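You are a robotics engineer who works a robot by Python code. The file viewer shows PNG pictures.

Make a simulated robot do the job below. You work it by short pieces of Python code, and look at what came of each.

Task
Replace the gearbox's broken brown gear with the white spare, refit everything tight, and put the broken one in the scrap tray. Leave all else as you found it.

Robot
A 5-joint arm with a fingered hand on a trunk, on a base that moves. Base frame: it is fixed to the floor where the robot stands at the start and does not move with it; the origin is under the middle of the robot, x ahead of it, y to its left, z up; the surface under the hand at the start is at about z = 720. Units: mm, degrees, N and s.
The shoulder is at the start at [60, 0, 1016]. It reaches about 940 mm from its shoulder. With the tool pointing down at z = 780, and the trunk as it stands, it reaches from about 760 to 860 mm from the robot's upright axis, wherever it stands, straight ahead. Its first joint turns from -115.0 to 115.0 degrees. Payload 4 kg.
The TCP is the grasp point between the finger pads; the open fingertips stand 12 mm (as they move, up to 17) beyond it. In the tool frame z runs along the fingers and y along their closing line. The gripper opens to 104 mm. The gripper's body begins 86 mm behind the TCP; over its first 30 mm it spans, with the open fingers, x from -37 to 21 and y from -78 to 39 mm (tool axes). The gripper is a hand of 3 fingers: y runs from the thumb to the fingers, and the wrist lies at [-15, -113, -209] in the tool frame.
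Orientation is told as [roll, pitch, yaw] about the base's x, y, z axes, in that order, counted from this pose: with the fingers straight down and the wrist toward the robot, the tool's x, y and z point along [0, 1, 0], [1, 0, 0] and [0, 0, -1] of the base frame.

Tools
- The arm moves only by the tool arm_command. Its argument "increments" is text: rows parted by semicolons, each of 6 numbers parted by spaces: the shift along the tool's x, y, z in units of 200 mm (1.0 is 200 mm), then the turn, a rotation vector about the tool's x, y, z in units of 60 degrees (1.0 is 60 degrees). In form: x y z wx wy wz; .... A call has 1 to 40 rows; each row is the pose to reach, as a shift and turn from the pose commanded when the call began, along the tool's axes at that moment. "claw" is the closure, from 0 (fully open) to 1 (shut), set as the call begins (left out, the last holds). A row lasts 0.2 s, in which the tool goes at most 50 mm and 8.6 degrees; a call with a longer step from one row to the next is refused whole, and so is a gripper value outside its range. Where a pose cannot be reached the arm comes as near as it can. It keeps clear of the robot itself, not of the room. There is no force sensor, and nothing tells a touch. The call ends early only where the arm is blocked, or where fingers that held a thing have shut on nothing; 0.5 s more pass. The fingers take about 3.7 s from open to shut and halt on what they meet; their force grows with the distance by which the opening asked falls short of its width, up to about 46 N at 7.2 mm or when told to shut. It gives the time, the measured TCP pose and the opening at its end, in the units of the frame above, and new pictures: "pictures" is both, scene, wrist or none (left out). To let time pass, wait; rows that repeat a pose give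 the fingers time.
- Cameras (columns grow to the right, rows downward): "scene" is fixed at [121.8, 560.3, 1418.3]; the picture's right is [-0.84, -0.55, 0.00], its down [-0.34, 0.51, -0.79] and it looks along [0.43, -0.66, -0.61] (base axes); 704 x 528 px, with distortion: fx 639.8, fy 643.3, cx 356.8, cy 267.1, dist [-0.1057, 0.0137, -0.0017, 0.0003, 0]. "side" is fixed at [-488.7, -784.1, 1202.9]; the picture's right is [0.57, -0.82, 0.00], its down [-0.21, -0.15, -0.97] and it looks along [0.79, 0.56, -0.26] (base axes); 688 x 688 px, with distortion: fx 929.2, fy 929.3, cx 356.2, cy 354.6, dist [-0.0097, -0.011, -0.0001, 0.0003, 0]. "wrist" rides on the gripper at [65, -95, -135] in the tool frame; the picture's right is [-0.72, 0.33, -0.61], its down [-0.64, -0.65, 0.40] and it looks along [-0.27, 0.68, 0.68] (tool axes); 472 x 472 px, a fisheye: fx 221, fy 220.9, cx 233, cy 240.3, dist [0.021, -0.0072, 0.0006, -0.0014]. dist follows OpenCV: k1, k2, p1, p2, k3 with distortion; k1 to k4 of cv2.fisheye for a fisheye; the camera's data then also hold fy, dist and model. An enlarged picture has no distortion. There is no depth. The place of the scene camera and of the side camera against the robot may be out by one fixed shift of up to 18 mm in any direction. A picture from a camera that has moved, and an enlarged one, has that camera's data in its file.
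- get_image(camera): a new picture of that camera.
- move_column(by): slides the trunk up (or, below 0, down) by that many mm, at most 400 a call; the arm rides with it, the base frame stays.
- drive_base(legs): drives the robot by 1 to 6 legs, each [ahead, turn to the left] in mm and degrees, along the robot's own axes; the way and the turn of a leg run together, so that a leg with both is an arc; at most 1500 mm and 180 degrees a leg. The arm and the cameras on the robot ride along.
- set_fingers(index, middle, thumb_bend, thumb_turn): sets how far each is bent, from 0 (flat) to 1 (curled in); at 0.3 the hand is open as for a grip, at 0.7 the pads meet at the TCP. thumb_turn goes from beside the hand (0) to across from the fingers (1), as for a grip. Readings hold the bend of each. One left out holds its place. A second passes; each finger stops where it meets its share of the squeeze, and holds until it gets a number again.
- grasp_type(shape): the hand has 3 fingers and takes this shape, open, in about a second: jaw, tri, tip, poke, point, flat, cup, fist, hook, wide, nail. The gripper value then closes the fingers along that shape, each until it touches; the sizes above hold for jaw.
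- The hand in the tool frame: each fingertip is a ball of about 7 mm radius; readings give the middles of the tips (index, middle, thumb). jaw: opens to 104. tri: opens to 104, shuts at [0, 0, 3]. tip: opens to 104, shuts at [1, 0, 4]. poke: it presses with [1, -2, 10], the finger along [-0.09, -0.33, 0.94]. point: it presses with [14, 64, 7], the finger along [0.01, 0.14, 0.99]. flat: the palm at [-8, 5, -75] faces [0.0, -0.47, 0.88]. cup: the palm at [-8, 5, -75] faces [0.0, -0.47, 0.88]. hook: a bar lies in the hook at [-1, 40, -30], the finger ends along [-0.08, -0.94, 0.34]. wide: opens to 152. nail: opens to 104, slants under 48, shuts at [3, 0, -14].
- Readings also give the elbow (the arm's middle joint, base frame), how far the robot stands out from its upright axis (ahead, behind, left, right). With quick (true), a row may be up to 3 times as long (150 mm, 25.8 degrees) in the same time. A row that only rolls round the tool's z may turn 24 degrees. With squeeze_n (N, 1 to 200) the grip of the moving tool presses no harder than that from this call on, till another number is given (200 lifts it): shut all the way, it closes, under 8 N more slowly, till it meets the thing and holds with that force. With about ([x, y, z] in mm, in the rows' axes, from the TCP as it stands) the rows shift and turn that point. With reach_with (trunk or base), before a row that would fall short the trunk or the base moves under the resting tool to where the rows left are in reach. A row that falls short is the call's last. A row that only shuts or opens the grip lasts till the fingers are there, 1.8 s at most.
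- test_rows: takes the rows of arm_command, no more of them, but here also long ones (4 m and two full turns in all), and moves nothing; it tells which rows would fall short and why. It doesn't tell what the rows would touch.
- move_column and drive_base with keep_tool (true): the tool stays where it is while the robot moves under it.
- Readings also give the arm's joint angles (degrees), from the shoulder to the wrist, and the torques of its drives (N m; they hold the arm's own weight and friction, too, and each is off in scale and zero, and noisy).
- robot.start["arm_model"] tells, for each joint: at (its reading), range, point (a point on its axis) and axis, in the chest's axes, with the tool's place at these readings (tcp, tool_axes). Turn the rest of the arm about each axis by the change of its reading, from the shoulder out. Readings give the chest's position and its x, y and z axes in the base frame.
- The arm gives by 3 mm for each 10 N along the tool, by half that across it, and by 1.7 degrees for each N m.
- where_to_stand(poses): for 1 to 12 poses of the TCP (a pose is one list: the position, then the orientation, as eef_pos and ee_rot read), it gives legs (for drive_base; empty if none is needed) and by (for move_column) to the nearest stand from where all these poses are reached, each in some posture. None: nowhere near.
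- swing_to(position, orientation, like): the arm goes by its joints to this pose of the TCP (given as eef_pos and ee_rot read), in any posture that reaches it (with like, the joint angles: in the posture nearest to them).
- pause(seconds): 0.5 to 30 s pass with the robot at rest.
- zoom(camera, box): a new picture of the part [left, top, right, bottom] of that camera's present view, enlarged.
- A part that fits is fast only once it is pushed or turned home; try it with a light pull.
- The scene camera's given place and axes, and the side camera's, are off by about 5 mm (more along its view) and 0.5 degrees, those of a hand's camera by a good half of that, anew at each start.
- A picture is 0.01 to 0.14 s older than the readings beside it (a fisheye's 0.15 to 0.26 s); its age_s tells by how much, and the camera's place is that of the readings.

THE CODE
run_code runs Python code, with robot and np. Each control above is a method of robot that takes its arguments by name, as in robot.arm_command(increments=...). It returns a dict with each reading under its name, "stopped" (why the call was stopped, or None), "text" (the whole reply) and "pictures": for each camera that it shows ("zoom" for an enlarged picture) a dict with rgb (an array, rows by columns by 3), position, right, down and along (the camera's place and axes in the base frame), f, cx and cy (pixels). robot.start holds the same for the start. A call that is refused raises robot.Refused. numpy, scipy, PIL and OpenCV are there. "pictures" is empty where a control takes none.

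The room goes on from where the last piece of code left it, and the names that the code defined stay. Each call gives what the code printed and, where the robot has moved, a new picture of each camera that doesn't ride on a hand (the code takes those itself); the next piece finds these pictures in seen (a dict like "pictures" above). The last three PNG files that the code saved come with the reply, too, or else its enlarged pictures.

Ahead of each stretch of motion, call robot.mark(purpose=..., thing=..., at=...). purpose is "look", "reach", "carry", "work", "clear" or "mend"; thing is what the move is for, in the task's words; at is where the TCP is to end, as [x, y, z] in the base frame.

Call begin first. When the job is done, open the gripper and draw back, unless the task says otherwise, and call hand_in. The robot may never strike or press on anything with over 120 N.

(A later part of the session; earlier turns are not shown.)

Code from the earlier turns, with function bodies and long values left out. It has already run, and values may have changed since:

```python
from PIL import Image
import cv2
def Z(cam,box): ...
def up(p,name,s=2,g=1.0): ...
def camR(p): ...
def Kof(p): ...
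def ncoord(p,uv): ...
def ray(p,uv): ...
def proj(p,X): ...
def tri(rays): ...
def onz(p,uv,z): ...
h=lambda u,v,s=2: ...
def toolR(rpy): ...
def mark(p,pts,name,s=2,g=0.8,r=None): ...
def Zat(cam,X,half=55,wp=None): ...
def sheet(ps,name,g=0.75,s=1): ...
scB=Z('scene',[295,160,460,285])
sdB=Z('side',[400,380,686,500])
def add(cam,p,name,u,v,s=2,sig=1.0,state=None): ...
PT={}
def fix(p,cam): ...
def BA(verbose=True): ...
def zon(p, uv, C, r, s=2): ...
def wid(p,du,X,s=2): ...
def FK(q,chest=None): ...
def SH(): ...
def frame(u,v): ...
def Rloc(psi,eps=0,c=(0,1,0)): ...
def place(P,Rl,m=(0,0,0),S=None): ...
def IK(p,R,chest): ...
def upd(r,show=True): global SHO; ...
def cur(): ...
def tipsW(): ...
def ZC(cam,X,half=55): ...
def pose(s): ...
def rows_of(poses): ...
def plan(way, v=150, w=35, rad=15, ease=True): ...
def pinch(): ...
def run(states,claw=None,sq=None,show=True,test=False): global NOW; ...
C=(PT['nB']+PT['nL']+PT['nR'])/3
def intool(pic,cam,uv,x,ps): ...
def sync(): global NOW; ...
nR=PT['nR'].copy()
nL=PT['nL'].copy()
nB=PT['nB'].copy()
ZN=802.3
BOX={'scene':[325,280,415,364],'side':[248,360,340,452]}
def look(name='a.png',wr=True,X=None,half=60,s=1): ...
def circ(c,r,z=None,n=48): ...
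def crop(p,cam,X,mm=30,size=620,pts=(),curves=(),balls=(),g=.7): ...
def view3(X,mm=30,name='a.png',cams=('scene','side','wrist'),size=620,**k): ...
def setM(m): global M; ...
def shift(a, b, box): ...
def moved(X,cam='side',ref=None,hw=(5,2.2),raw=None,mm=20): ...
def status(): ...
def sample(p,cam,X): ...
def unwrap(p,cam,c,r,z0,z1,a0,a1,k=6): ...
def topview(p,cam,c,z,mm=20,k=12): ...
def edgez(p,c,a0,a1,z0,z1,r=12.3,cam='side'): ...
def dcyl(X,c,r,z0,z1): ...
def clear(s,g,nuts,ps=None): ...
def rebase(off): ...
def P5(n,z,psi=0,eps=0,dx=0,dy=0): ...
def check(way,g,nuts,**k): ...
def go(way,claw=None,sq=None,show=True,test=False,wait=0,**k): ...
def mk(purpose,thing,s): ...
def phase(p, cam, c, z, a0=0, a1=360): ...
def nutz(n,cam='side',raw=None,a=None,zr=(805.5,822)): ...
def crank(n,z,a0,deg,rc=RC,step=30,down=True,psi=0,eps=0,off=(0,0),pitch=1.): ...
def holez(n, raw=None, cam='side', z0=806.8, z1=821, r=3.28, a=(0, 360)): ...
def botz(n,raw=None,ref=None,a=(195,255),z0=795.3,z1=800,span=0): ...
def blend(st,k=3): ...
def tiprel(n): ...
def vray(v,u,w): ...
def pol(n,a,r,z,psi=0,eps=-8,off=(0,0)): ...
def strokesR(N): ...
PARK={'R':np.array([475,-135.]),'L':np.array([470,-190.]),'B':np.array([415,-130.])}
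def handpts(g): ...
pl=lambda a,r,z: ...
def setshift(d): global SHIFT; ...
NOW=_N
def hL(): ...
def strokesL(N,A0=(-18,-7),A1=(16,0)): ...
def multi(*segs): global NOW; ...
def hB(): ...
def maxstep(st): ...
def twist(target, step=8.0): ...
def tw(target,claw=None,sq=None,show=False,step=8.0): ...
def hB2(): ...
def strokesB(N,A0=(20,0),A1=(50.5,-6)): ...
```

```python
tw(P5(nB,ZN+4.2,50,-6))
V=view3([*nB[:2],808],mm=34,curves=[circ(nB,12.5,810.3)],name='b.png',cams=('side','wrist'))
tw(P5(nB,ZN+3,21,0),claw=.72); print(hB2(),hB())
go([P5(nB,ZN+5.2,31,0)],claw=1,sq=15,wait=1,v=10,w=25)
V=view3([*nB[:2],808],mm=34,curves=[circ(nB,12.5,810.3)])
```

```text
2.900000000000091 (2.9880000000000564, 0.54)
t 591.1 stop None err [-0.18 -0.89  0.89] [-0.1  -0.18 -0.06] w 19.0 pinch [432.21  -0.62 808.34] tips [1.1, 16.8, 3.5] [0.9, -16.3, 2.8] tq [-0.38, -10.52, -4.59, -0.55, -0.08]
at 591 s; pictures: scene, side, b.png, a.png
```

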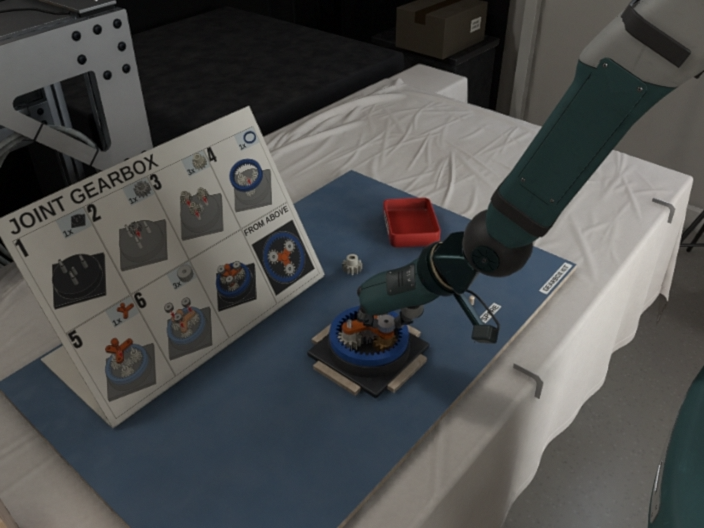

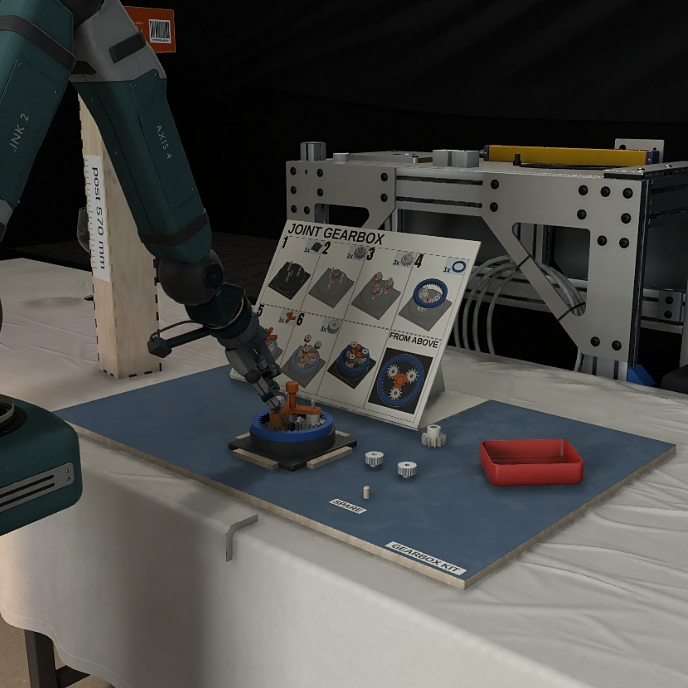

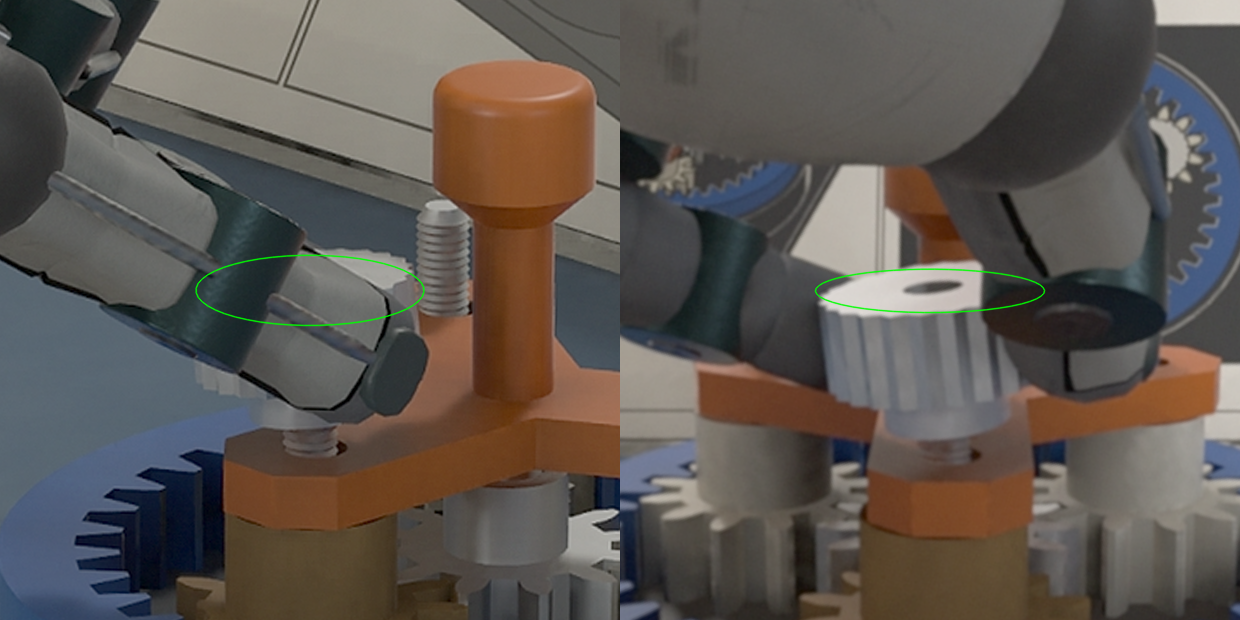

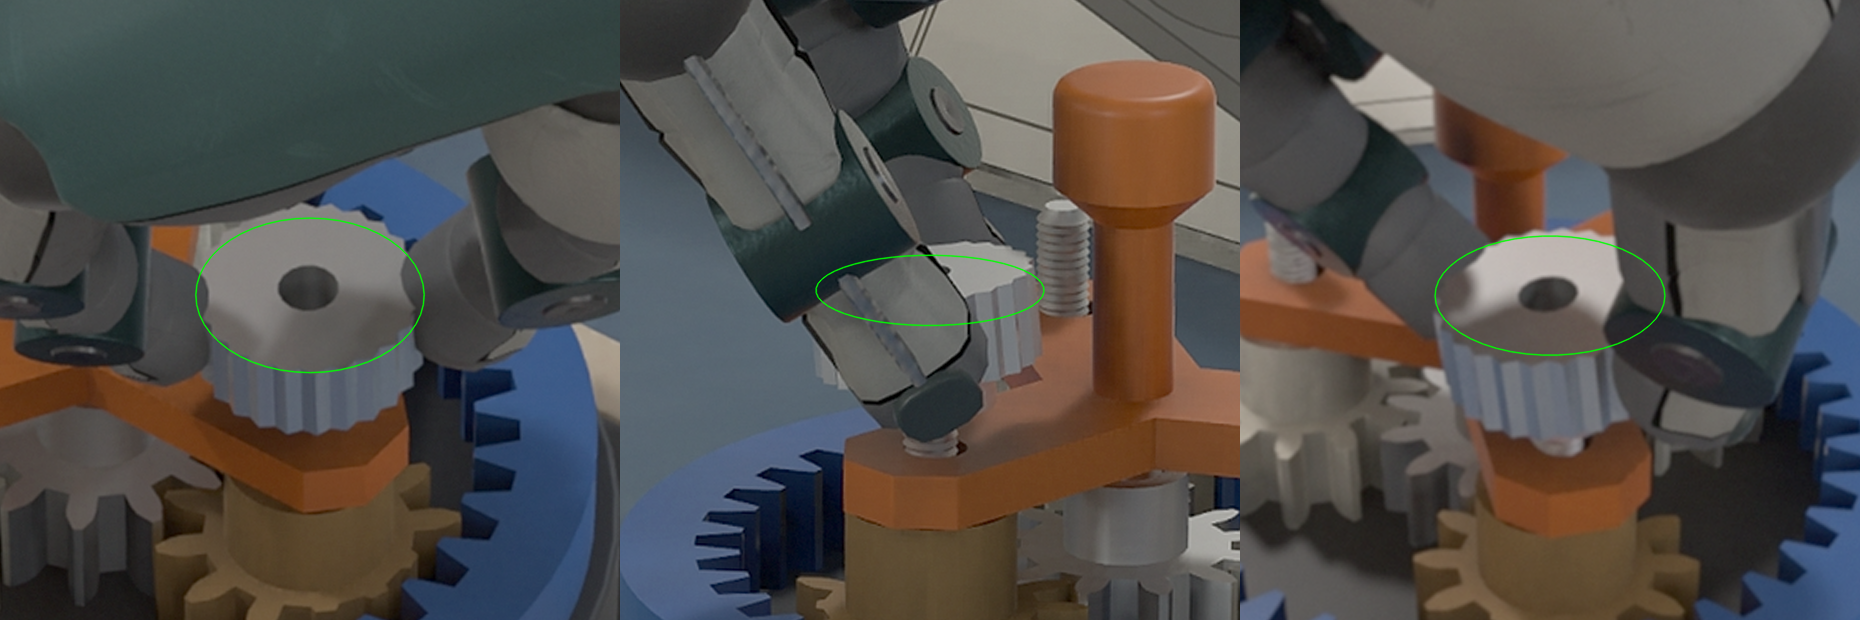

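```python
way=[P5(nB,822,28),P5(nB,838,28,dx=-22),P5(PARK['B'],820,28),P5(PARK['B'],750,28)]
check(way,17,[],rad=20)
mk('carry','near nut of the gearbox',P5(PARK['B'],742,28))
run(multi((way[:1],dict(v=28,ease=False)),(way[1:],dict(v=120,rad=25))))
V=view3([*PARK['B'],748],curves=[circ([*PARK['B'],732],7),circ([*PARK['B'],755],3.3)])
```

```text
6k 5k 4k 4k 4k 5k 7k 10k 14k 19k 21k 21k 22k 22k 22k 24k 27k 31k 36k 40k 44k 50k 56k 60r 63r 65r 65r 63r 59r 54m 48m 42m 37m 32m 27m 23m 19m 16m 13m 11m
t 594.5 stop None err [-0.97 -1.69  1.02] [-0.22  0.15 -0.04] w 18.9 pinch [ 414.22 -131.03  750.81] tips [1.1, 16.8, 3.5] [1.0, -16.3, 3.2] tq [-0.11, -13.25, -3.83, -0.64, -0.14]
at 594 s; pictures: scene, side, a.png
```

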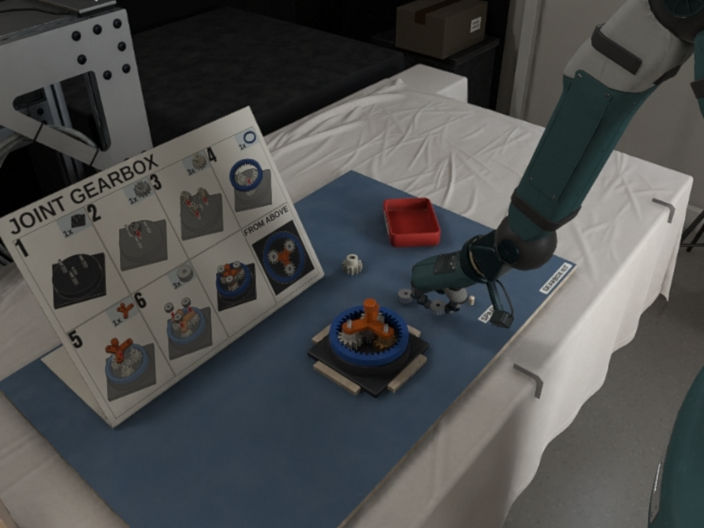

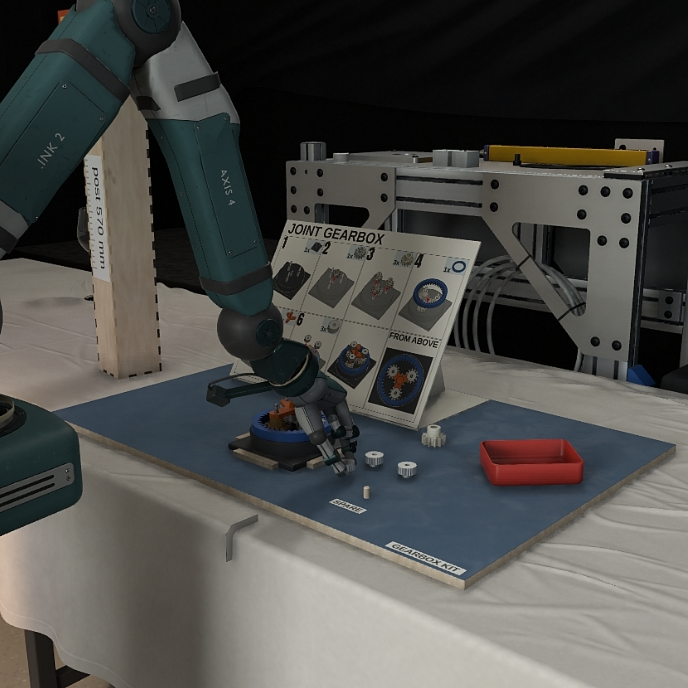

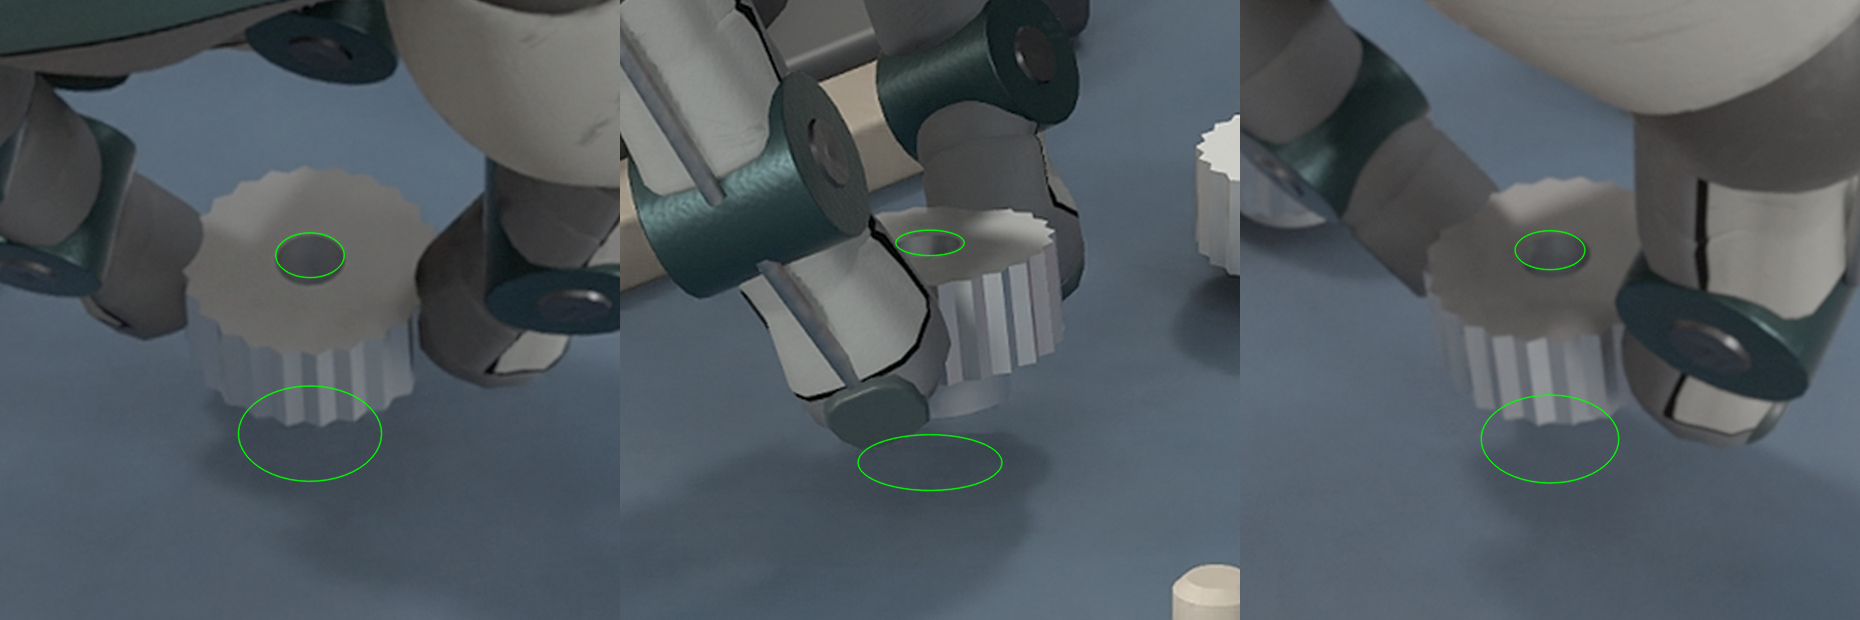

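```python
go([P5(PARK['B'],742.2,22,1)],v=25,w=25)
ZK=821.8
mk('reach','carrier',P5(C,ZK))
run(np.vstack([[NOW],multi(([P5(PARK['B'],815,14),P5(C,862,0,dx=-12,dy=-40),P5(C,855),P5(C,842)],dict(v=150,w=40,rad=30)),([P5(C,ZK)],dict(v=50)))]),claw=.72)
V=view3([*C[:2],820],mm=32,curves=[circ(C,9,826)],balls=tipsW()[[0,2]])
```

```text
t 595.6 stop None err [ 0.54 -1.98  0.94] [-0.18  0.08 -0.07] w 18.9 pinch [ 415.81 -131.32  742.99] tips [1.1, 16.8, 3.5] [1.0, -16.3, 3.2] tq [-0.4, -13.09, -3.65, -0.47, -0.1]
t 599.8 stop None err [-0.21 -2.22  1.5 ] [-0.1   0.    0.18] w 28.4 pinch [461.85  -6.45 823.75] tips [-0.3, 21.4, 3.3] [0.2, -21.9, 2.6] tq [0.31, -12.24, -5.63, -0.62, -0.16]
at 600 s; pictures: scene, side, a.png
```

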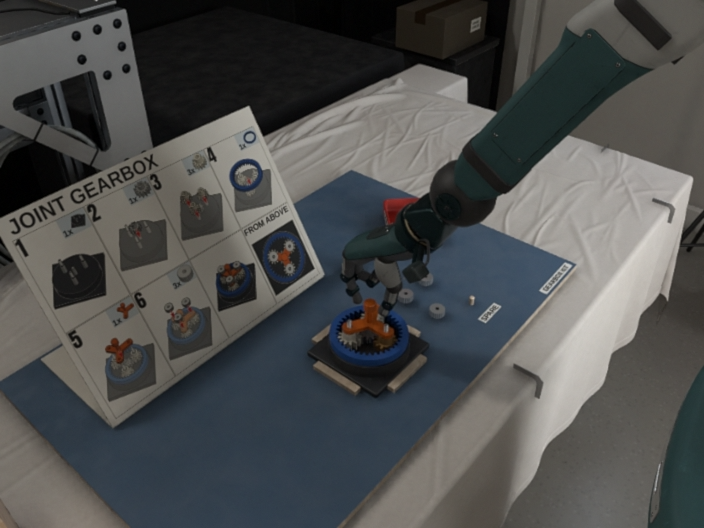

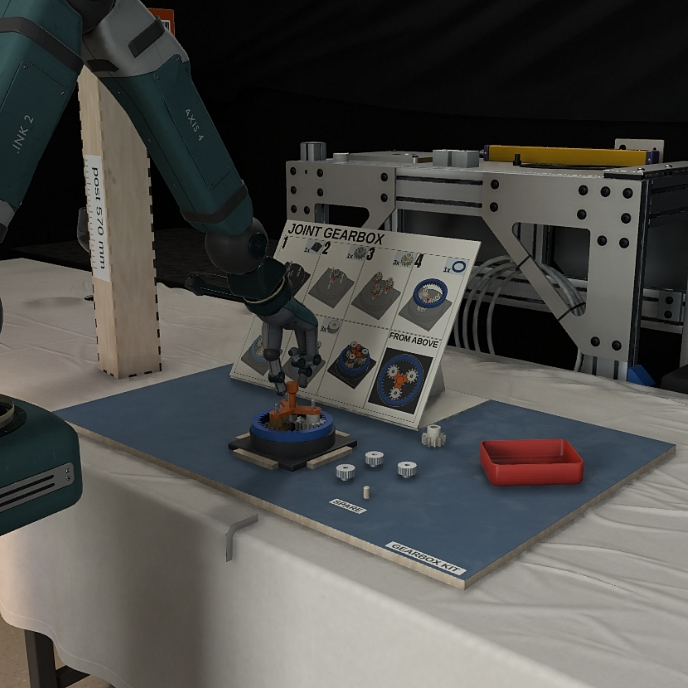

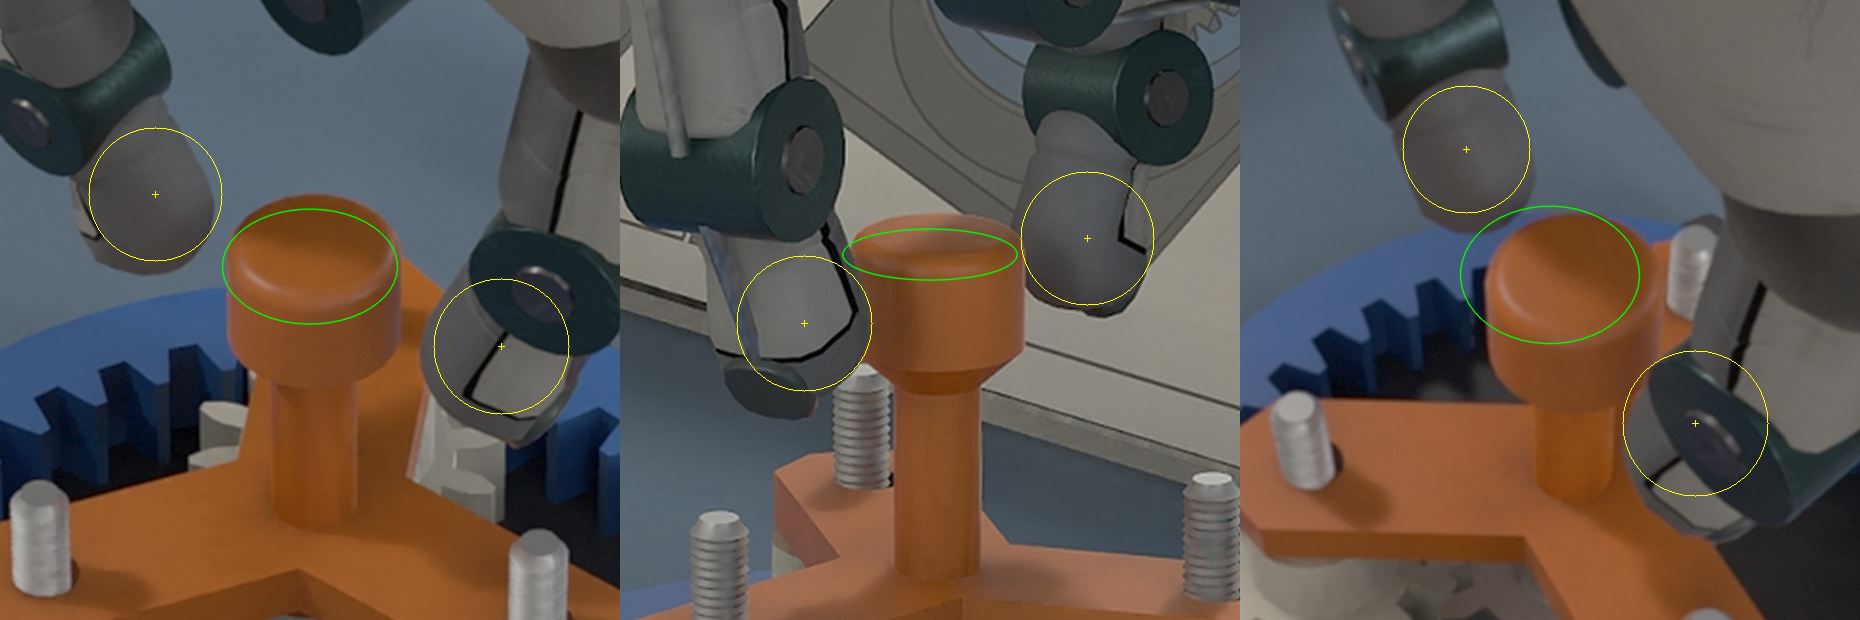

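```python
run(np.array([P5(C,ZK-1.0,dx=.3,dy=.6)]*2),claw=1,sq=15)
mk('carry','carrier',P5([445,150],767))
go([P5(C,ZK+7,dx=.3,dy=.9)],v=15)
V=view3([*C[:2],808],mm=48,cams=('scene','side'),size=800)
```

```text
t 600.7 stop None err [ 0.59 -2.02  2.1 ] [-0.1   0.    0.11] w 9.5 pinch [461.08  -4.73 822.45] tips [1.2, 12.5, 5.2] [0.4, -16.8, 2.5] tq [0.05, -12.0, -4.9, 0.0, -0.18]
t 601.9 stop None err [-0.11 -3.02  0.  ] [-0.1  -0.1  -0.03] w 10.6 pinch [460.68  -3.14 827.79] tips [4.6, 11.3, 5.3] [1.6, -15.2, 3.5] tq [-0.21, -12.62, -5.2, -0.27, -0.19]
at 602 s; pictures: scene, side, a.png
```

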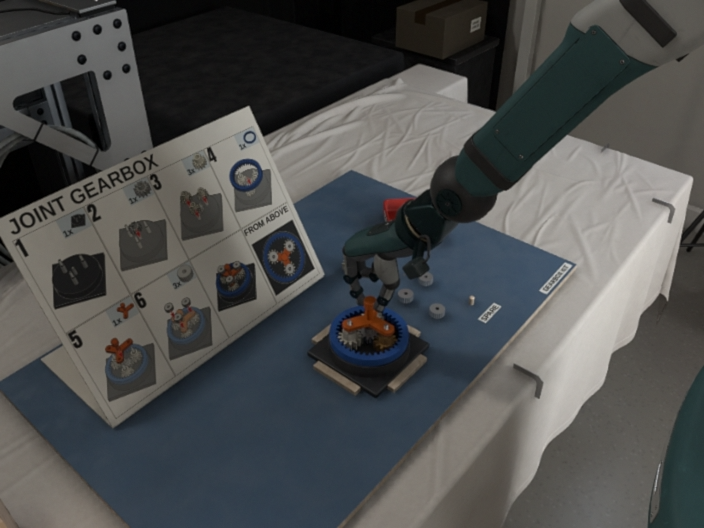

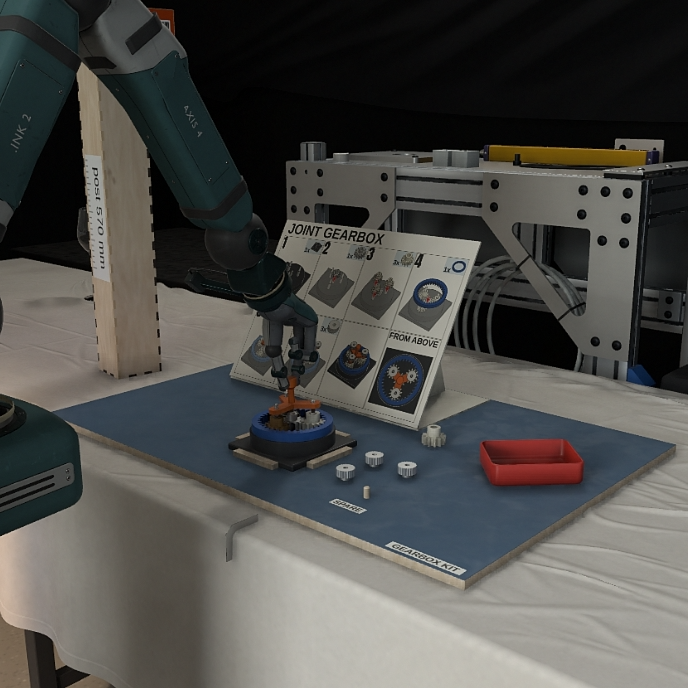

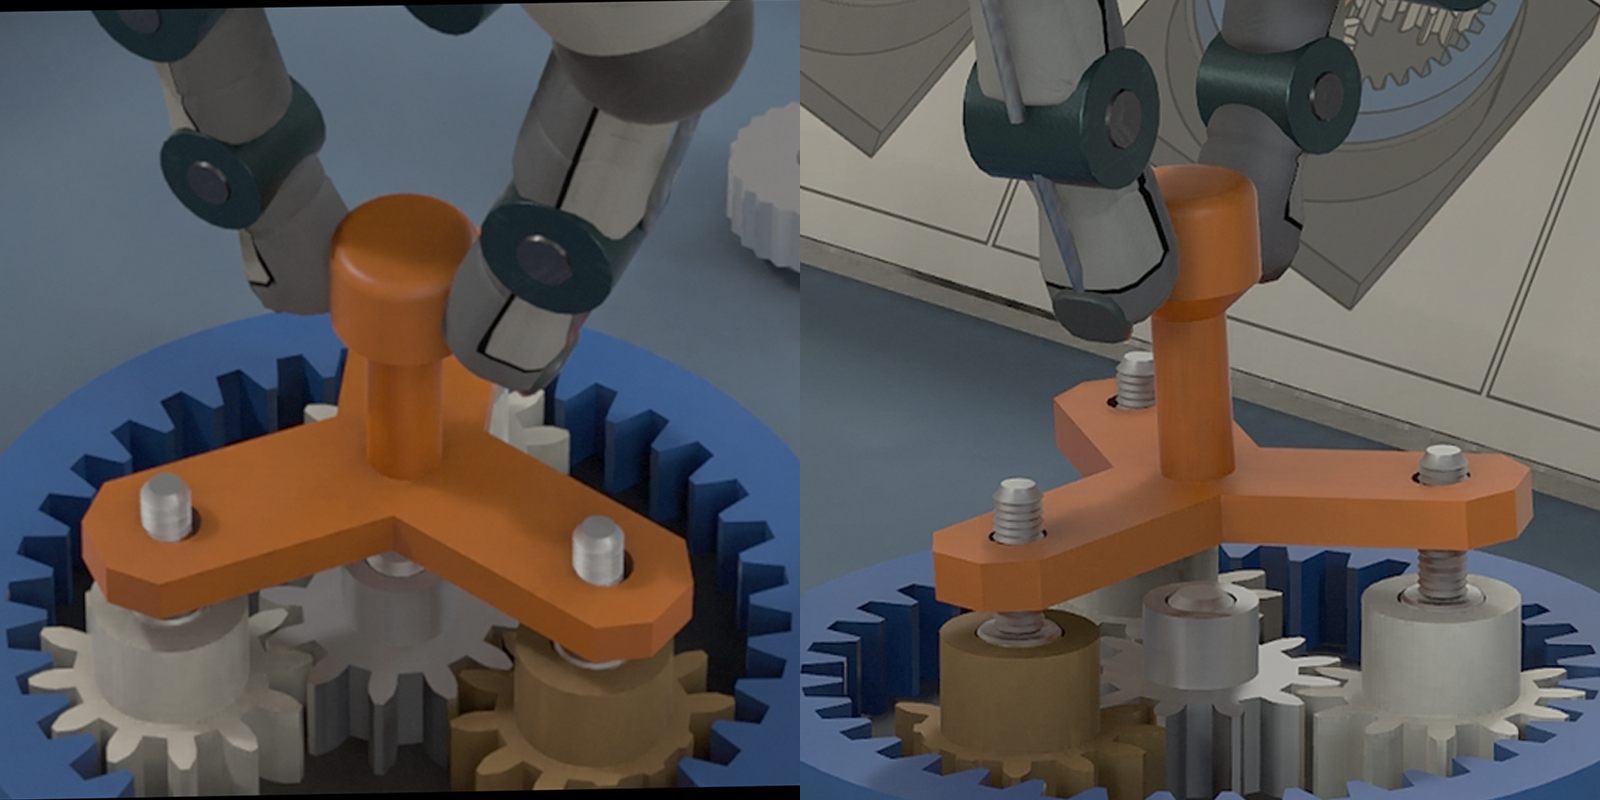

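```python
go([P5(C,ZK+10,dx=.5,dy=-.6),P5(C,ZK+28,dx=.5,dy=-.6)],v=22,rad=2,claw=1,sq=8)
V=view3([*C[:2],822],mm=48,cams=('scene','side'),size=800)
```

```text
t 603.8 stop None err [ 0.19 -1.82  2.6 ] [-0.2   0.01  0.24] w 10.6 pinch [460.2   -5.16 851.65] tips [0.8, 10.7, 5.2] [1.9, -16.4, 3.1] tq [0.03, -11.79, -6.37, -0.57, -0.16]
at 604 s; pictures: scene, side, a.png
```

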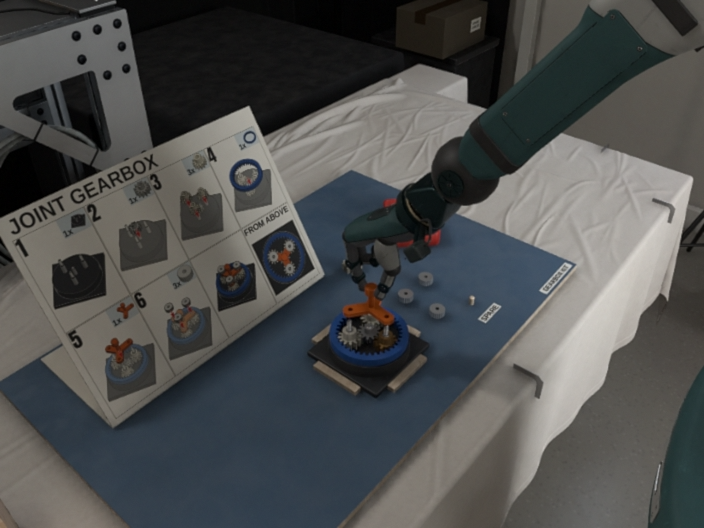

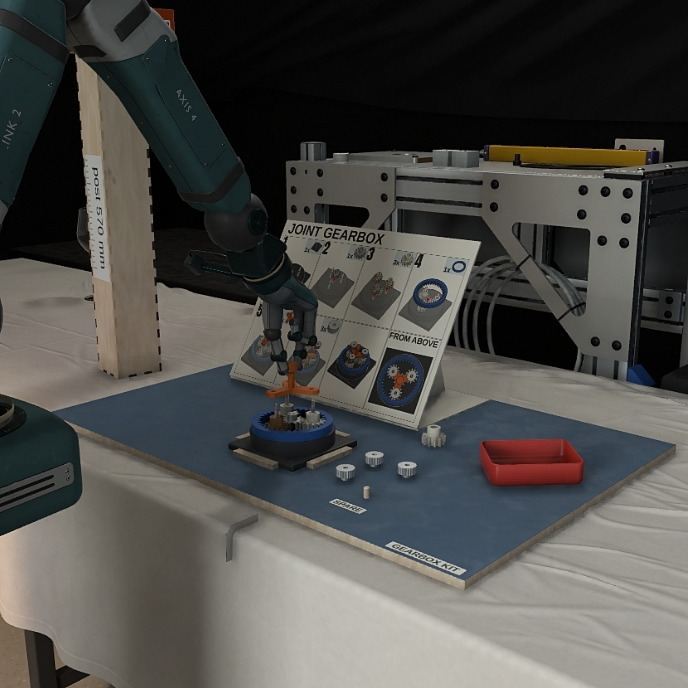

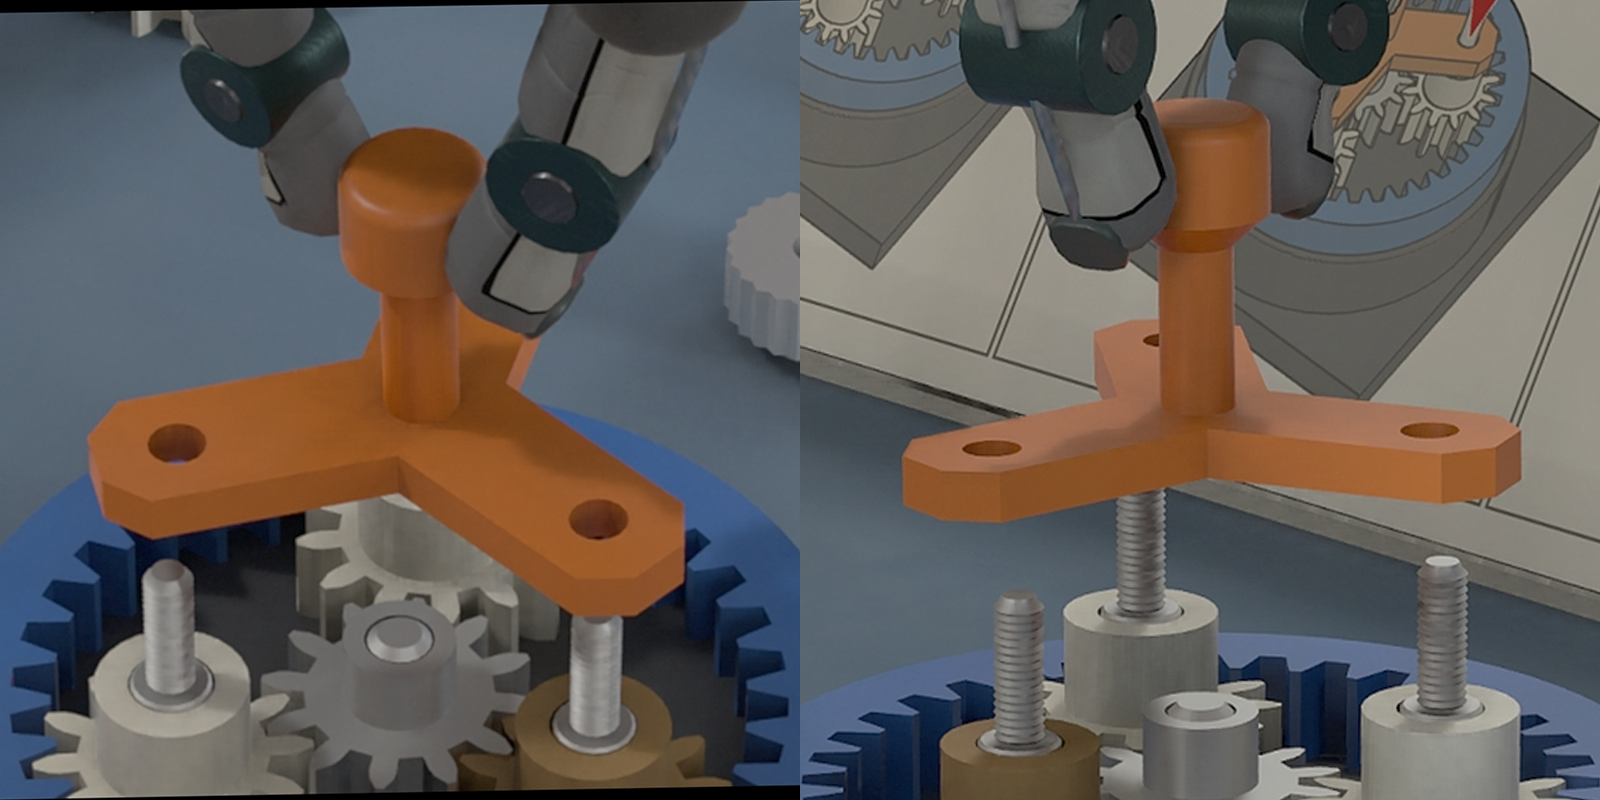

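```python
PARK['C']=np.array([445,150.])
go([P5(C,856,dy=30),P5(PARK['C'],852),P5(PARK['C'],771)],v=110,rad=35)
V=view3([*PARK['C'],752],mm=50,cams=('scene','side'),size=700,curves=[circ([*PARK['C'],738],30),circ([*PARK['C'],738],4.5)])
```

```text
t 606.9 stop None err [-1.   -1.24  1.5 ] [-0.12  0.07  0.15] w 10.5 pinch [441.5  148.37 771.7 ] tips [0.8, 10.7, 5.2] [0.6, -15.9, 3.2] tq [-0.1, -14.01, -5.33, -0.64, -0.12]
at 607 s; pictures: scene, side, a.png
```

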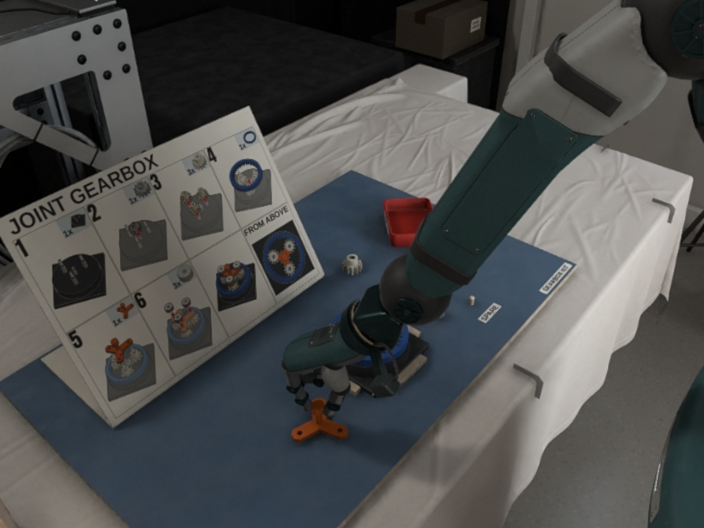

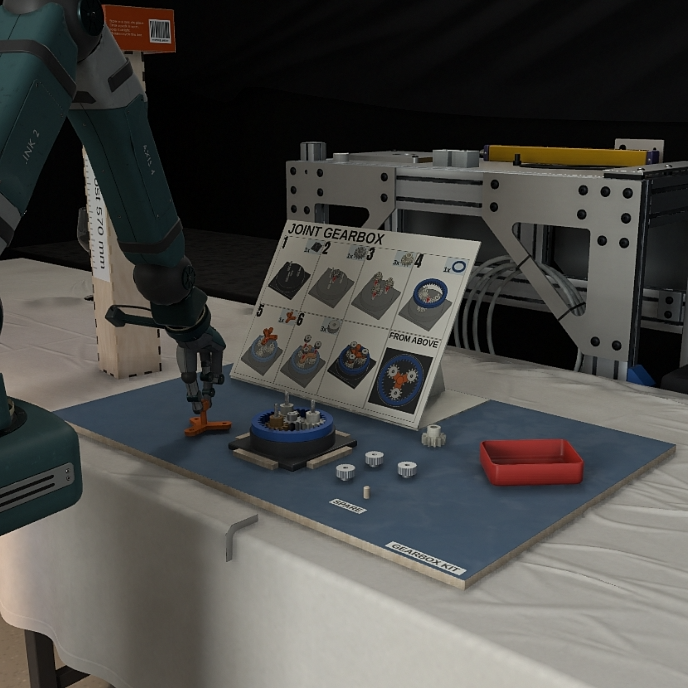

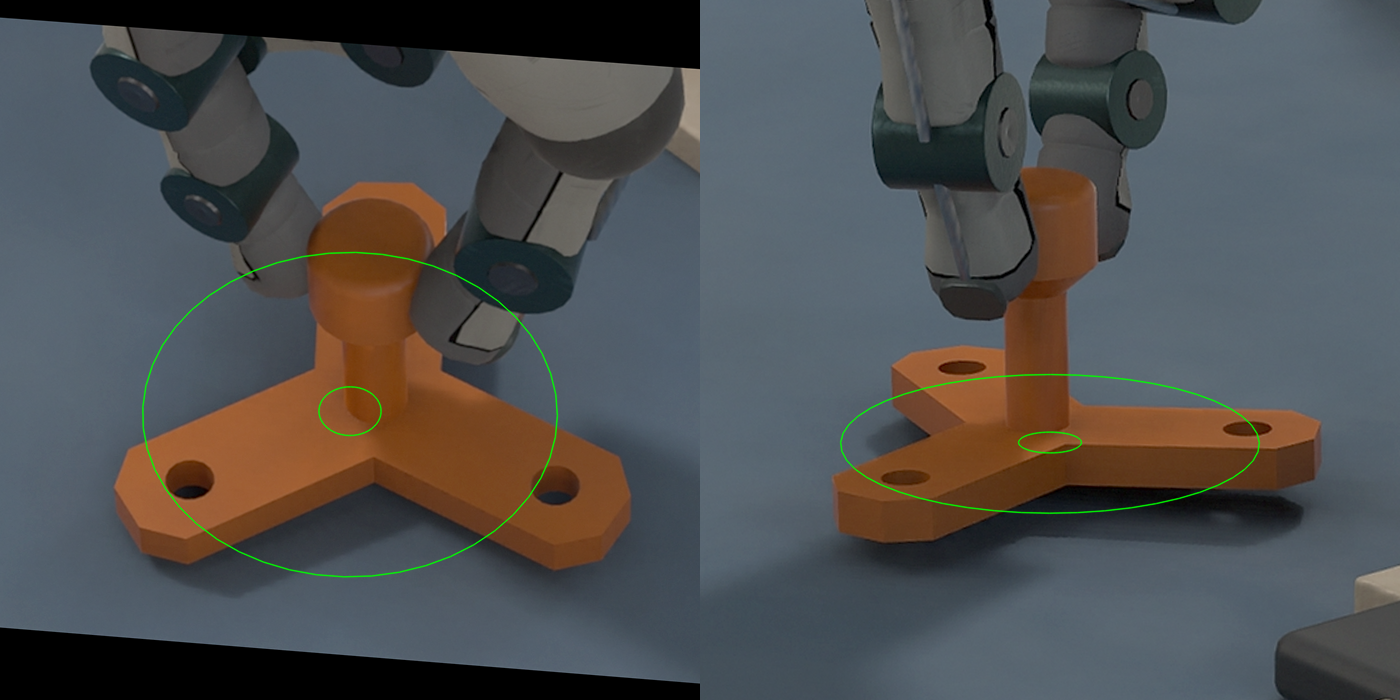

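```python
go([P5(PARK['C'],766.8)],v=20)
mk('reach','broken brown gear',P5(nB,784,27))
run(np.vstack([[NOW],multi(([P5(PARK['C'],815,3),P5(nB,835,24,dy=45),P5(nB,818,27)],dict(v=130,w=40,rad=35)))]),claw=.765)
V=view3([*C[:2],785],mm=52,size=900,cams=('scene','side'),balls=tipsW()[[0,2]],curves=[circ(n,2,804.7) for n in(nB,nL,nR)])
Vw=view3([*nB[:2],785],mm=45,size=800,cams=('wrist',),name='b.png')
```

```text
t 607.6 stop None err [-0.5  -1.44  0.3 ] [-0.12  0.07  0.15] w 10.5 pinch [442.   148.17 766.3 ] tips [0.8, 10.7, 5.2] [0.6, -15.9, 3.2] tq [0.24, -13.55, -4.76, -0.55, -0.15]
t 611.5 stop None err [-0.17 -1.71  1.31] [-0.01 -0.23 -0.11] w 23.7 pinch [432.7   -2.9  819.88] tips [-0.9, 20.2, 3.7] [-0.3, -20.3, 2.7] tq [0.47, -10.54, -5.53, -0.5, -0.19]
at 612 s; pictures: scene, side, a.png, b.png
```

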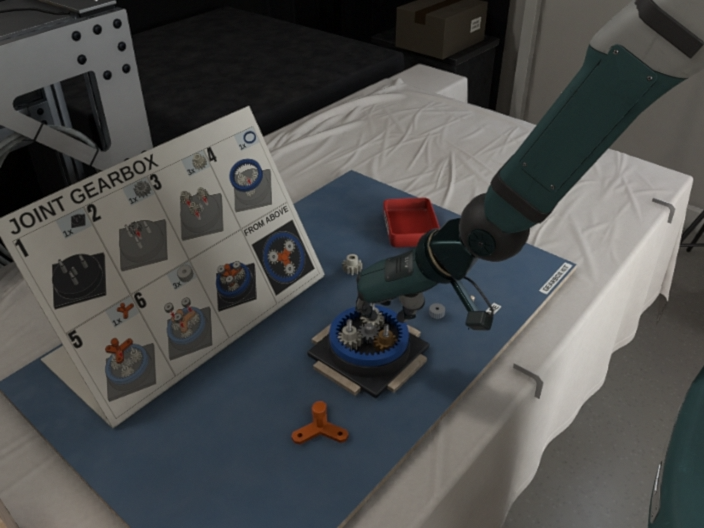

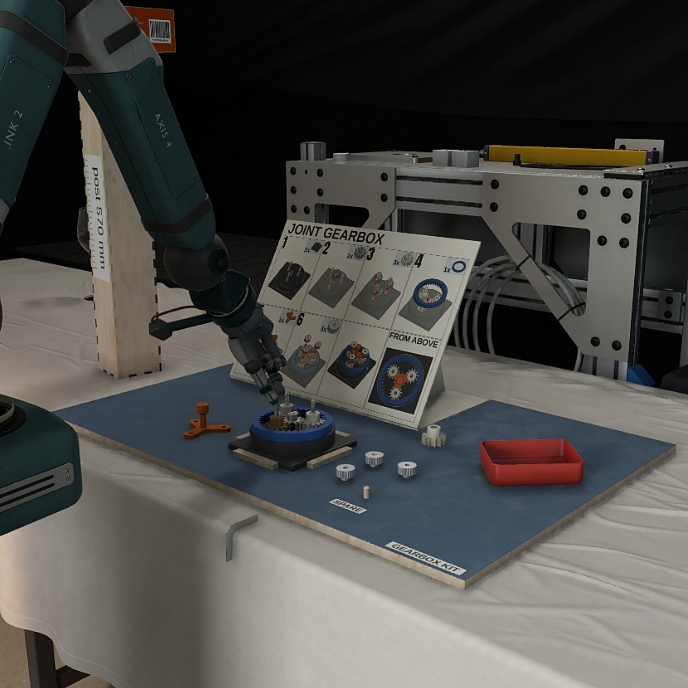

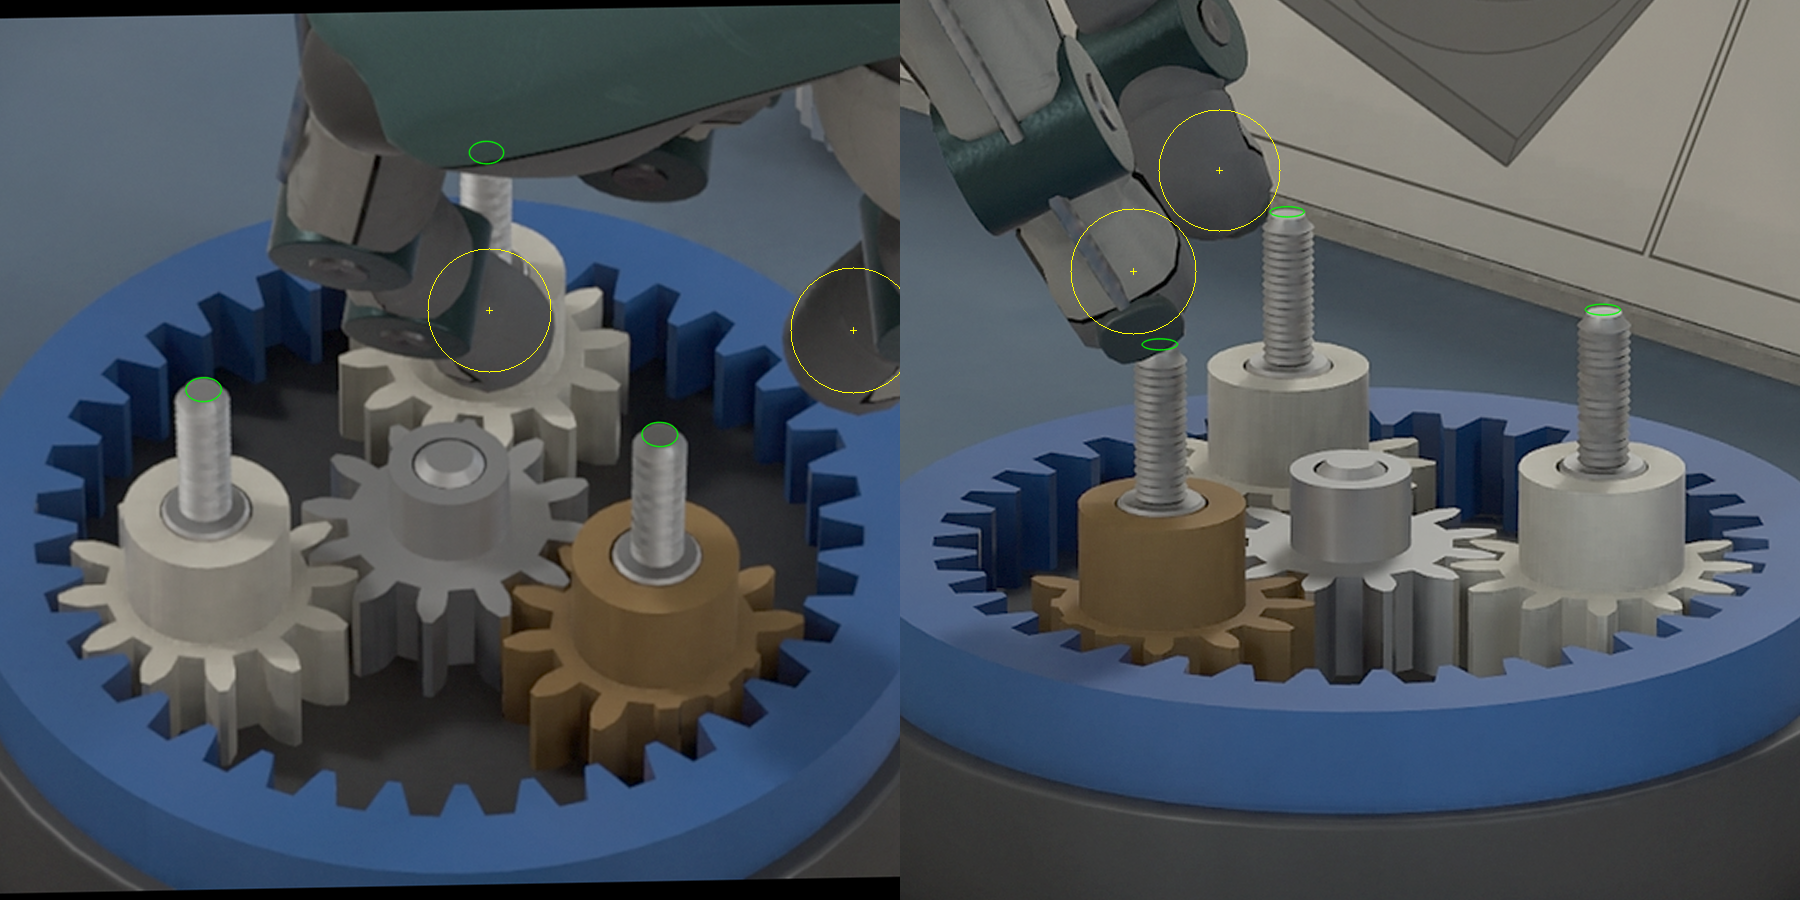

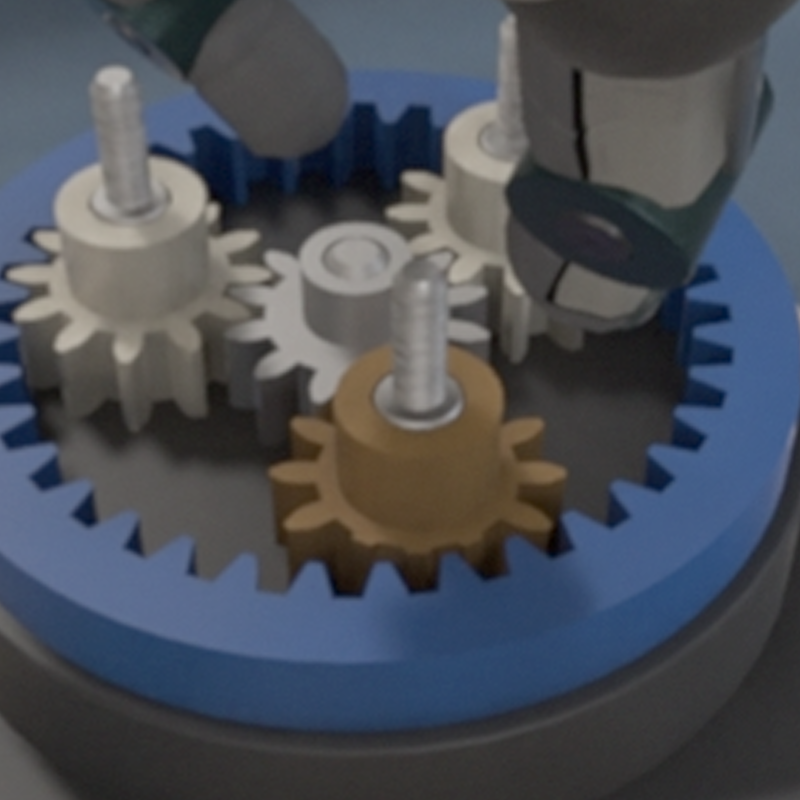

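```python
def topimg(raw,cam,c,z,mm=22,k=14,rays=(),g=.7,circles=()):
    im=(np.clip((topview(raw,cam,c,z,mm,k)/255.)**g,0,1)*255).astype(np.uint8).copy(); m=mm*k
    for cc,ph,n,r0,r1 in rays:
        for j in range(n):
            a=np.radians(ph+360/n*j); f=lambda r:(int(m-(cc[1]-c[1]+r*np.sin(a))*k),int(m-(cc[0]-c[0]+r*np.cos(a))*k))
            cv2.line(im,f(r0),f(r1),(255,0,0),1,cv2.LINE_AA)
    for cc,r in circles: cv2.circle(im,(int(m-(cc[1]-c[1])*k),int(m-(cc[0]-c[0])*k)),int(r*k),(0,255,0),1,cv2.LINE_AA)
    return im
rawG=Z('scene',BOX['scene']); SP=PT['spare'].copy(); rawSp=ZC('scene',SP,45); rawSp2=ZC('side',SP,45)
Image.fromarray(np.hstack([topimg(rawG,'scene',nB,773.7,rays=[(nB,0,12,12,20)],circles=[(nB,17.5)]),topimg(rawSp,'scene',SP,744,rays=[(SP,0,12,12,20)],circles=[(SP,17.5)]),topimg(rawSp2,'side',SP,744,rays=[(SP,0,12,12,20)],circles=[(SP,17.5)])])).save('a.png')
fs=fix(scB,'scene');fd=fix(sdB,'side')
for a,b in[((770,338),(790,685)),((1130,323),(880,795)),((1222,600),(452,805)),((830,620),(392,695))]: print(tri([ray(fs,h(*a)),ray(fd,h(*b))]))
print([clear(P5(nB,783.5,ps),20,[])for ps in(20,27)])
```

```text
(array([ 637.13, -335.77,  762.3 ]), [0.07, 0.07])
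(array([ 572.85, -388.24,  761.77]), [0.51, 0.51])
(array([ 502.4 , -299.12,  762.07]), [0.27, 0.27])
(array([ 567.85, -246.91,  761.73]), [0.61, 0.61])
[(np.float64(-5.2), 'arm'), (np.float64(-3.6), 'arm')]
at 612 s; pictures: a.png
```

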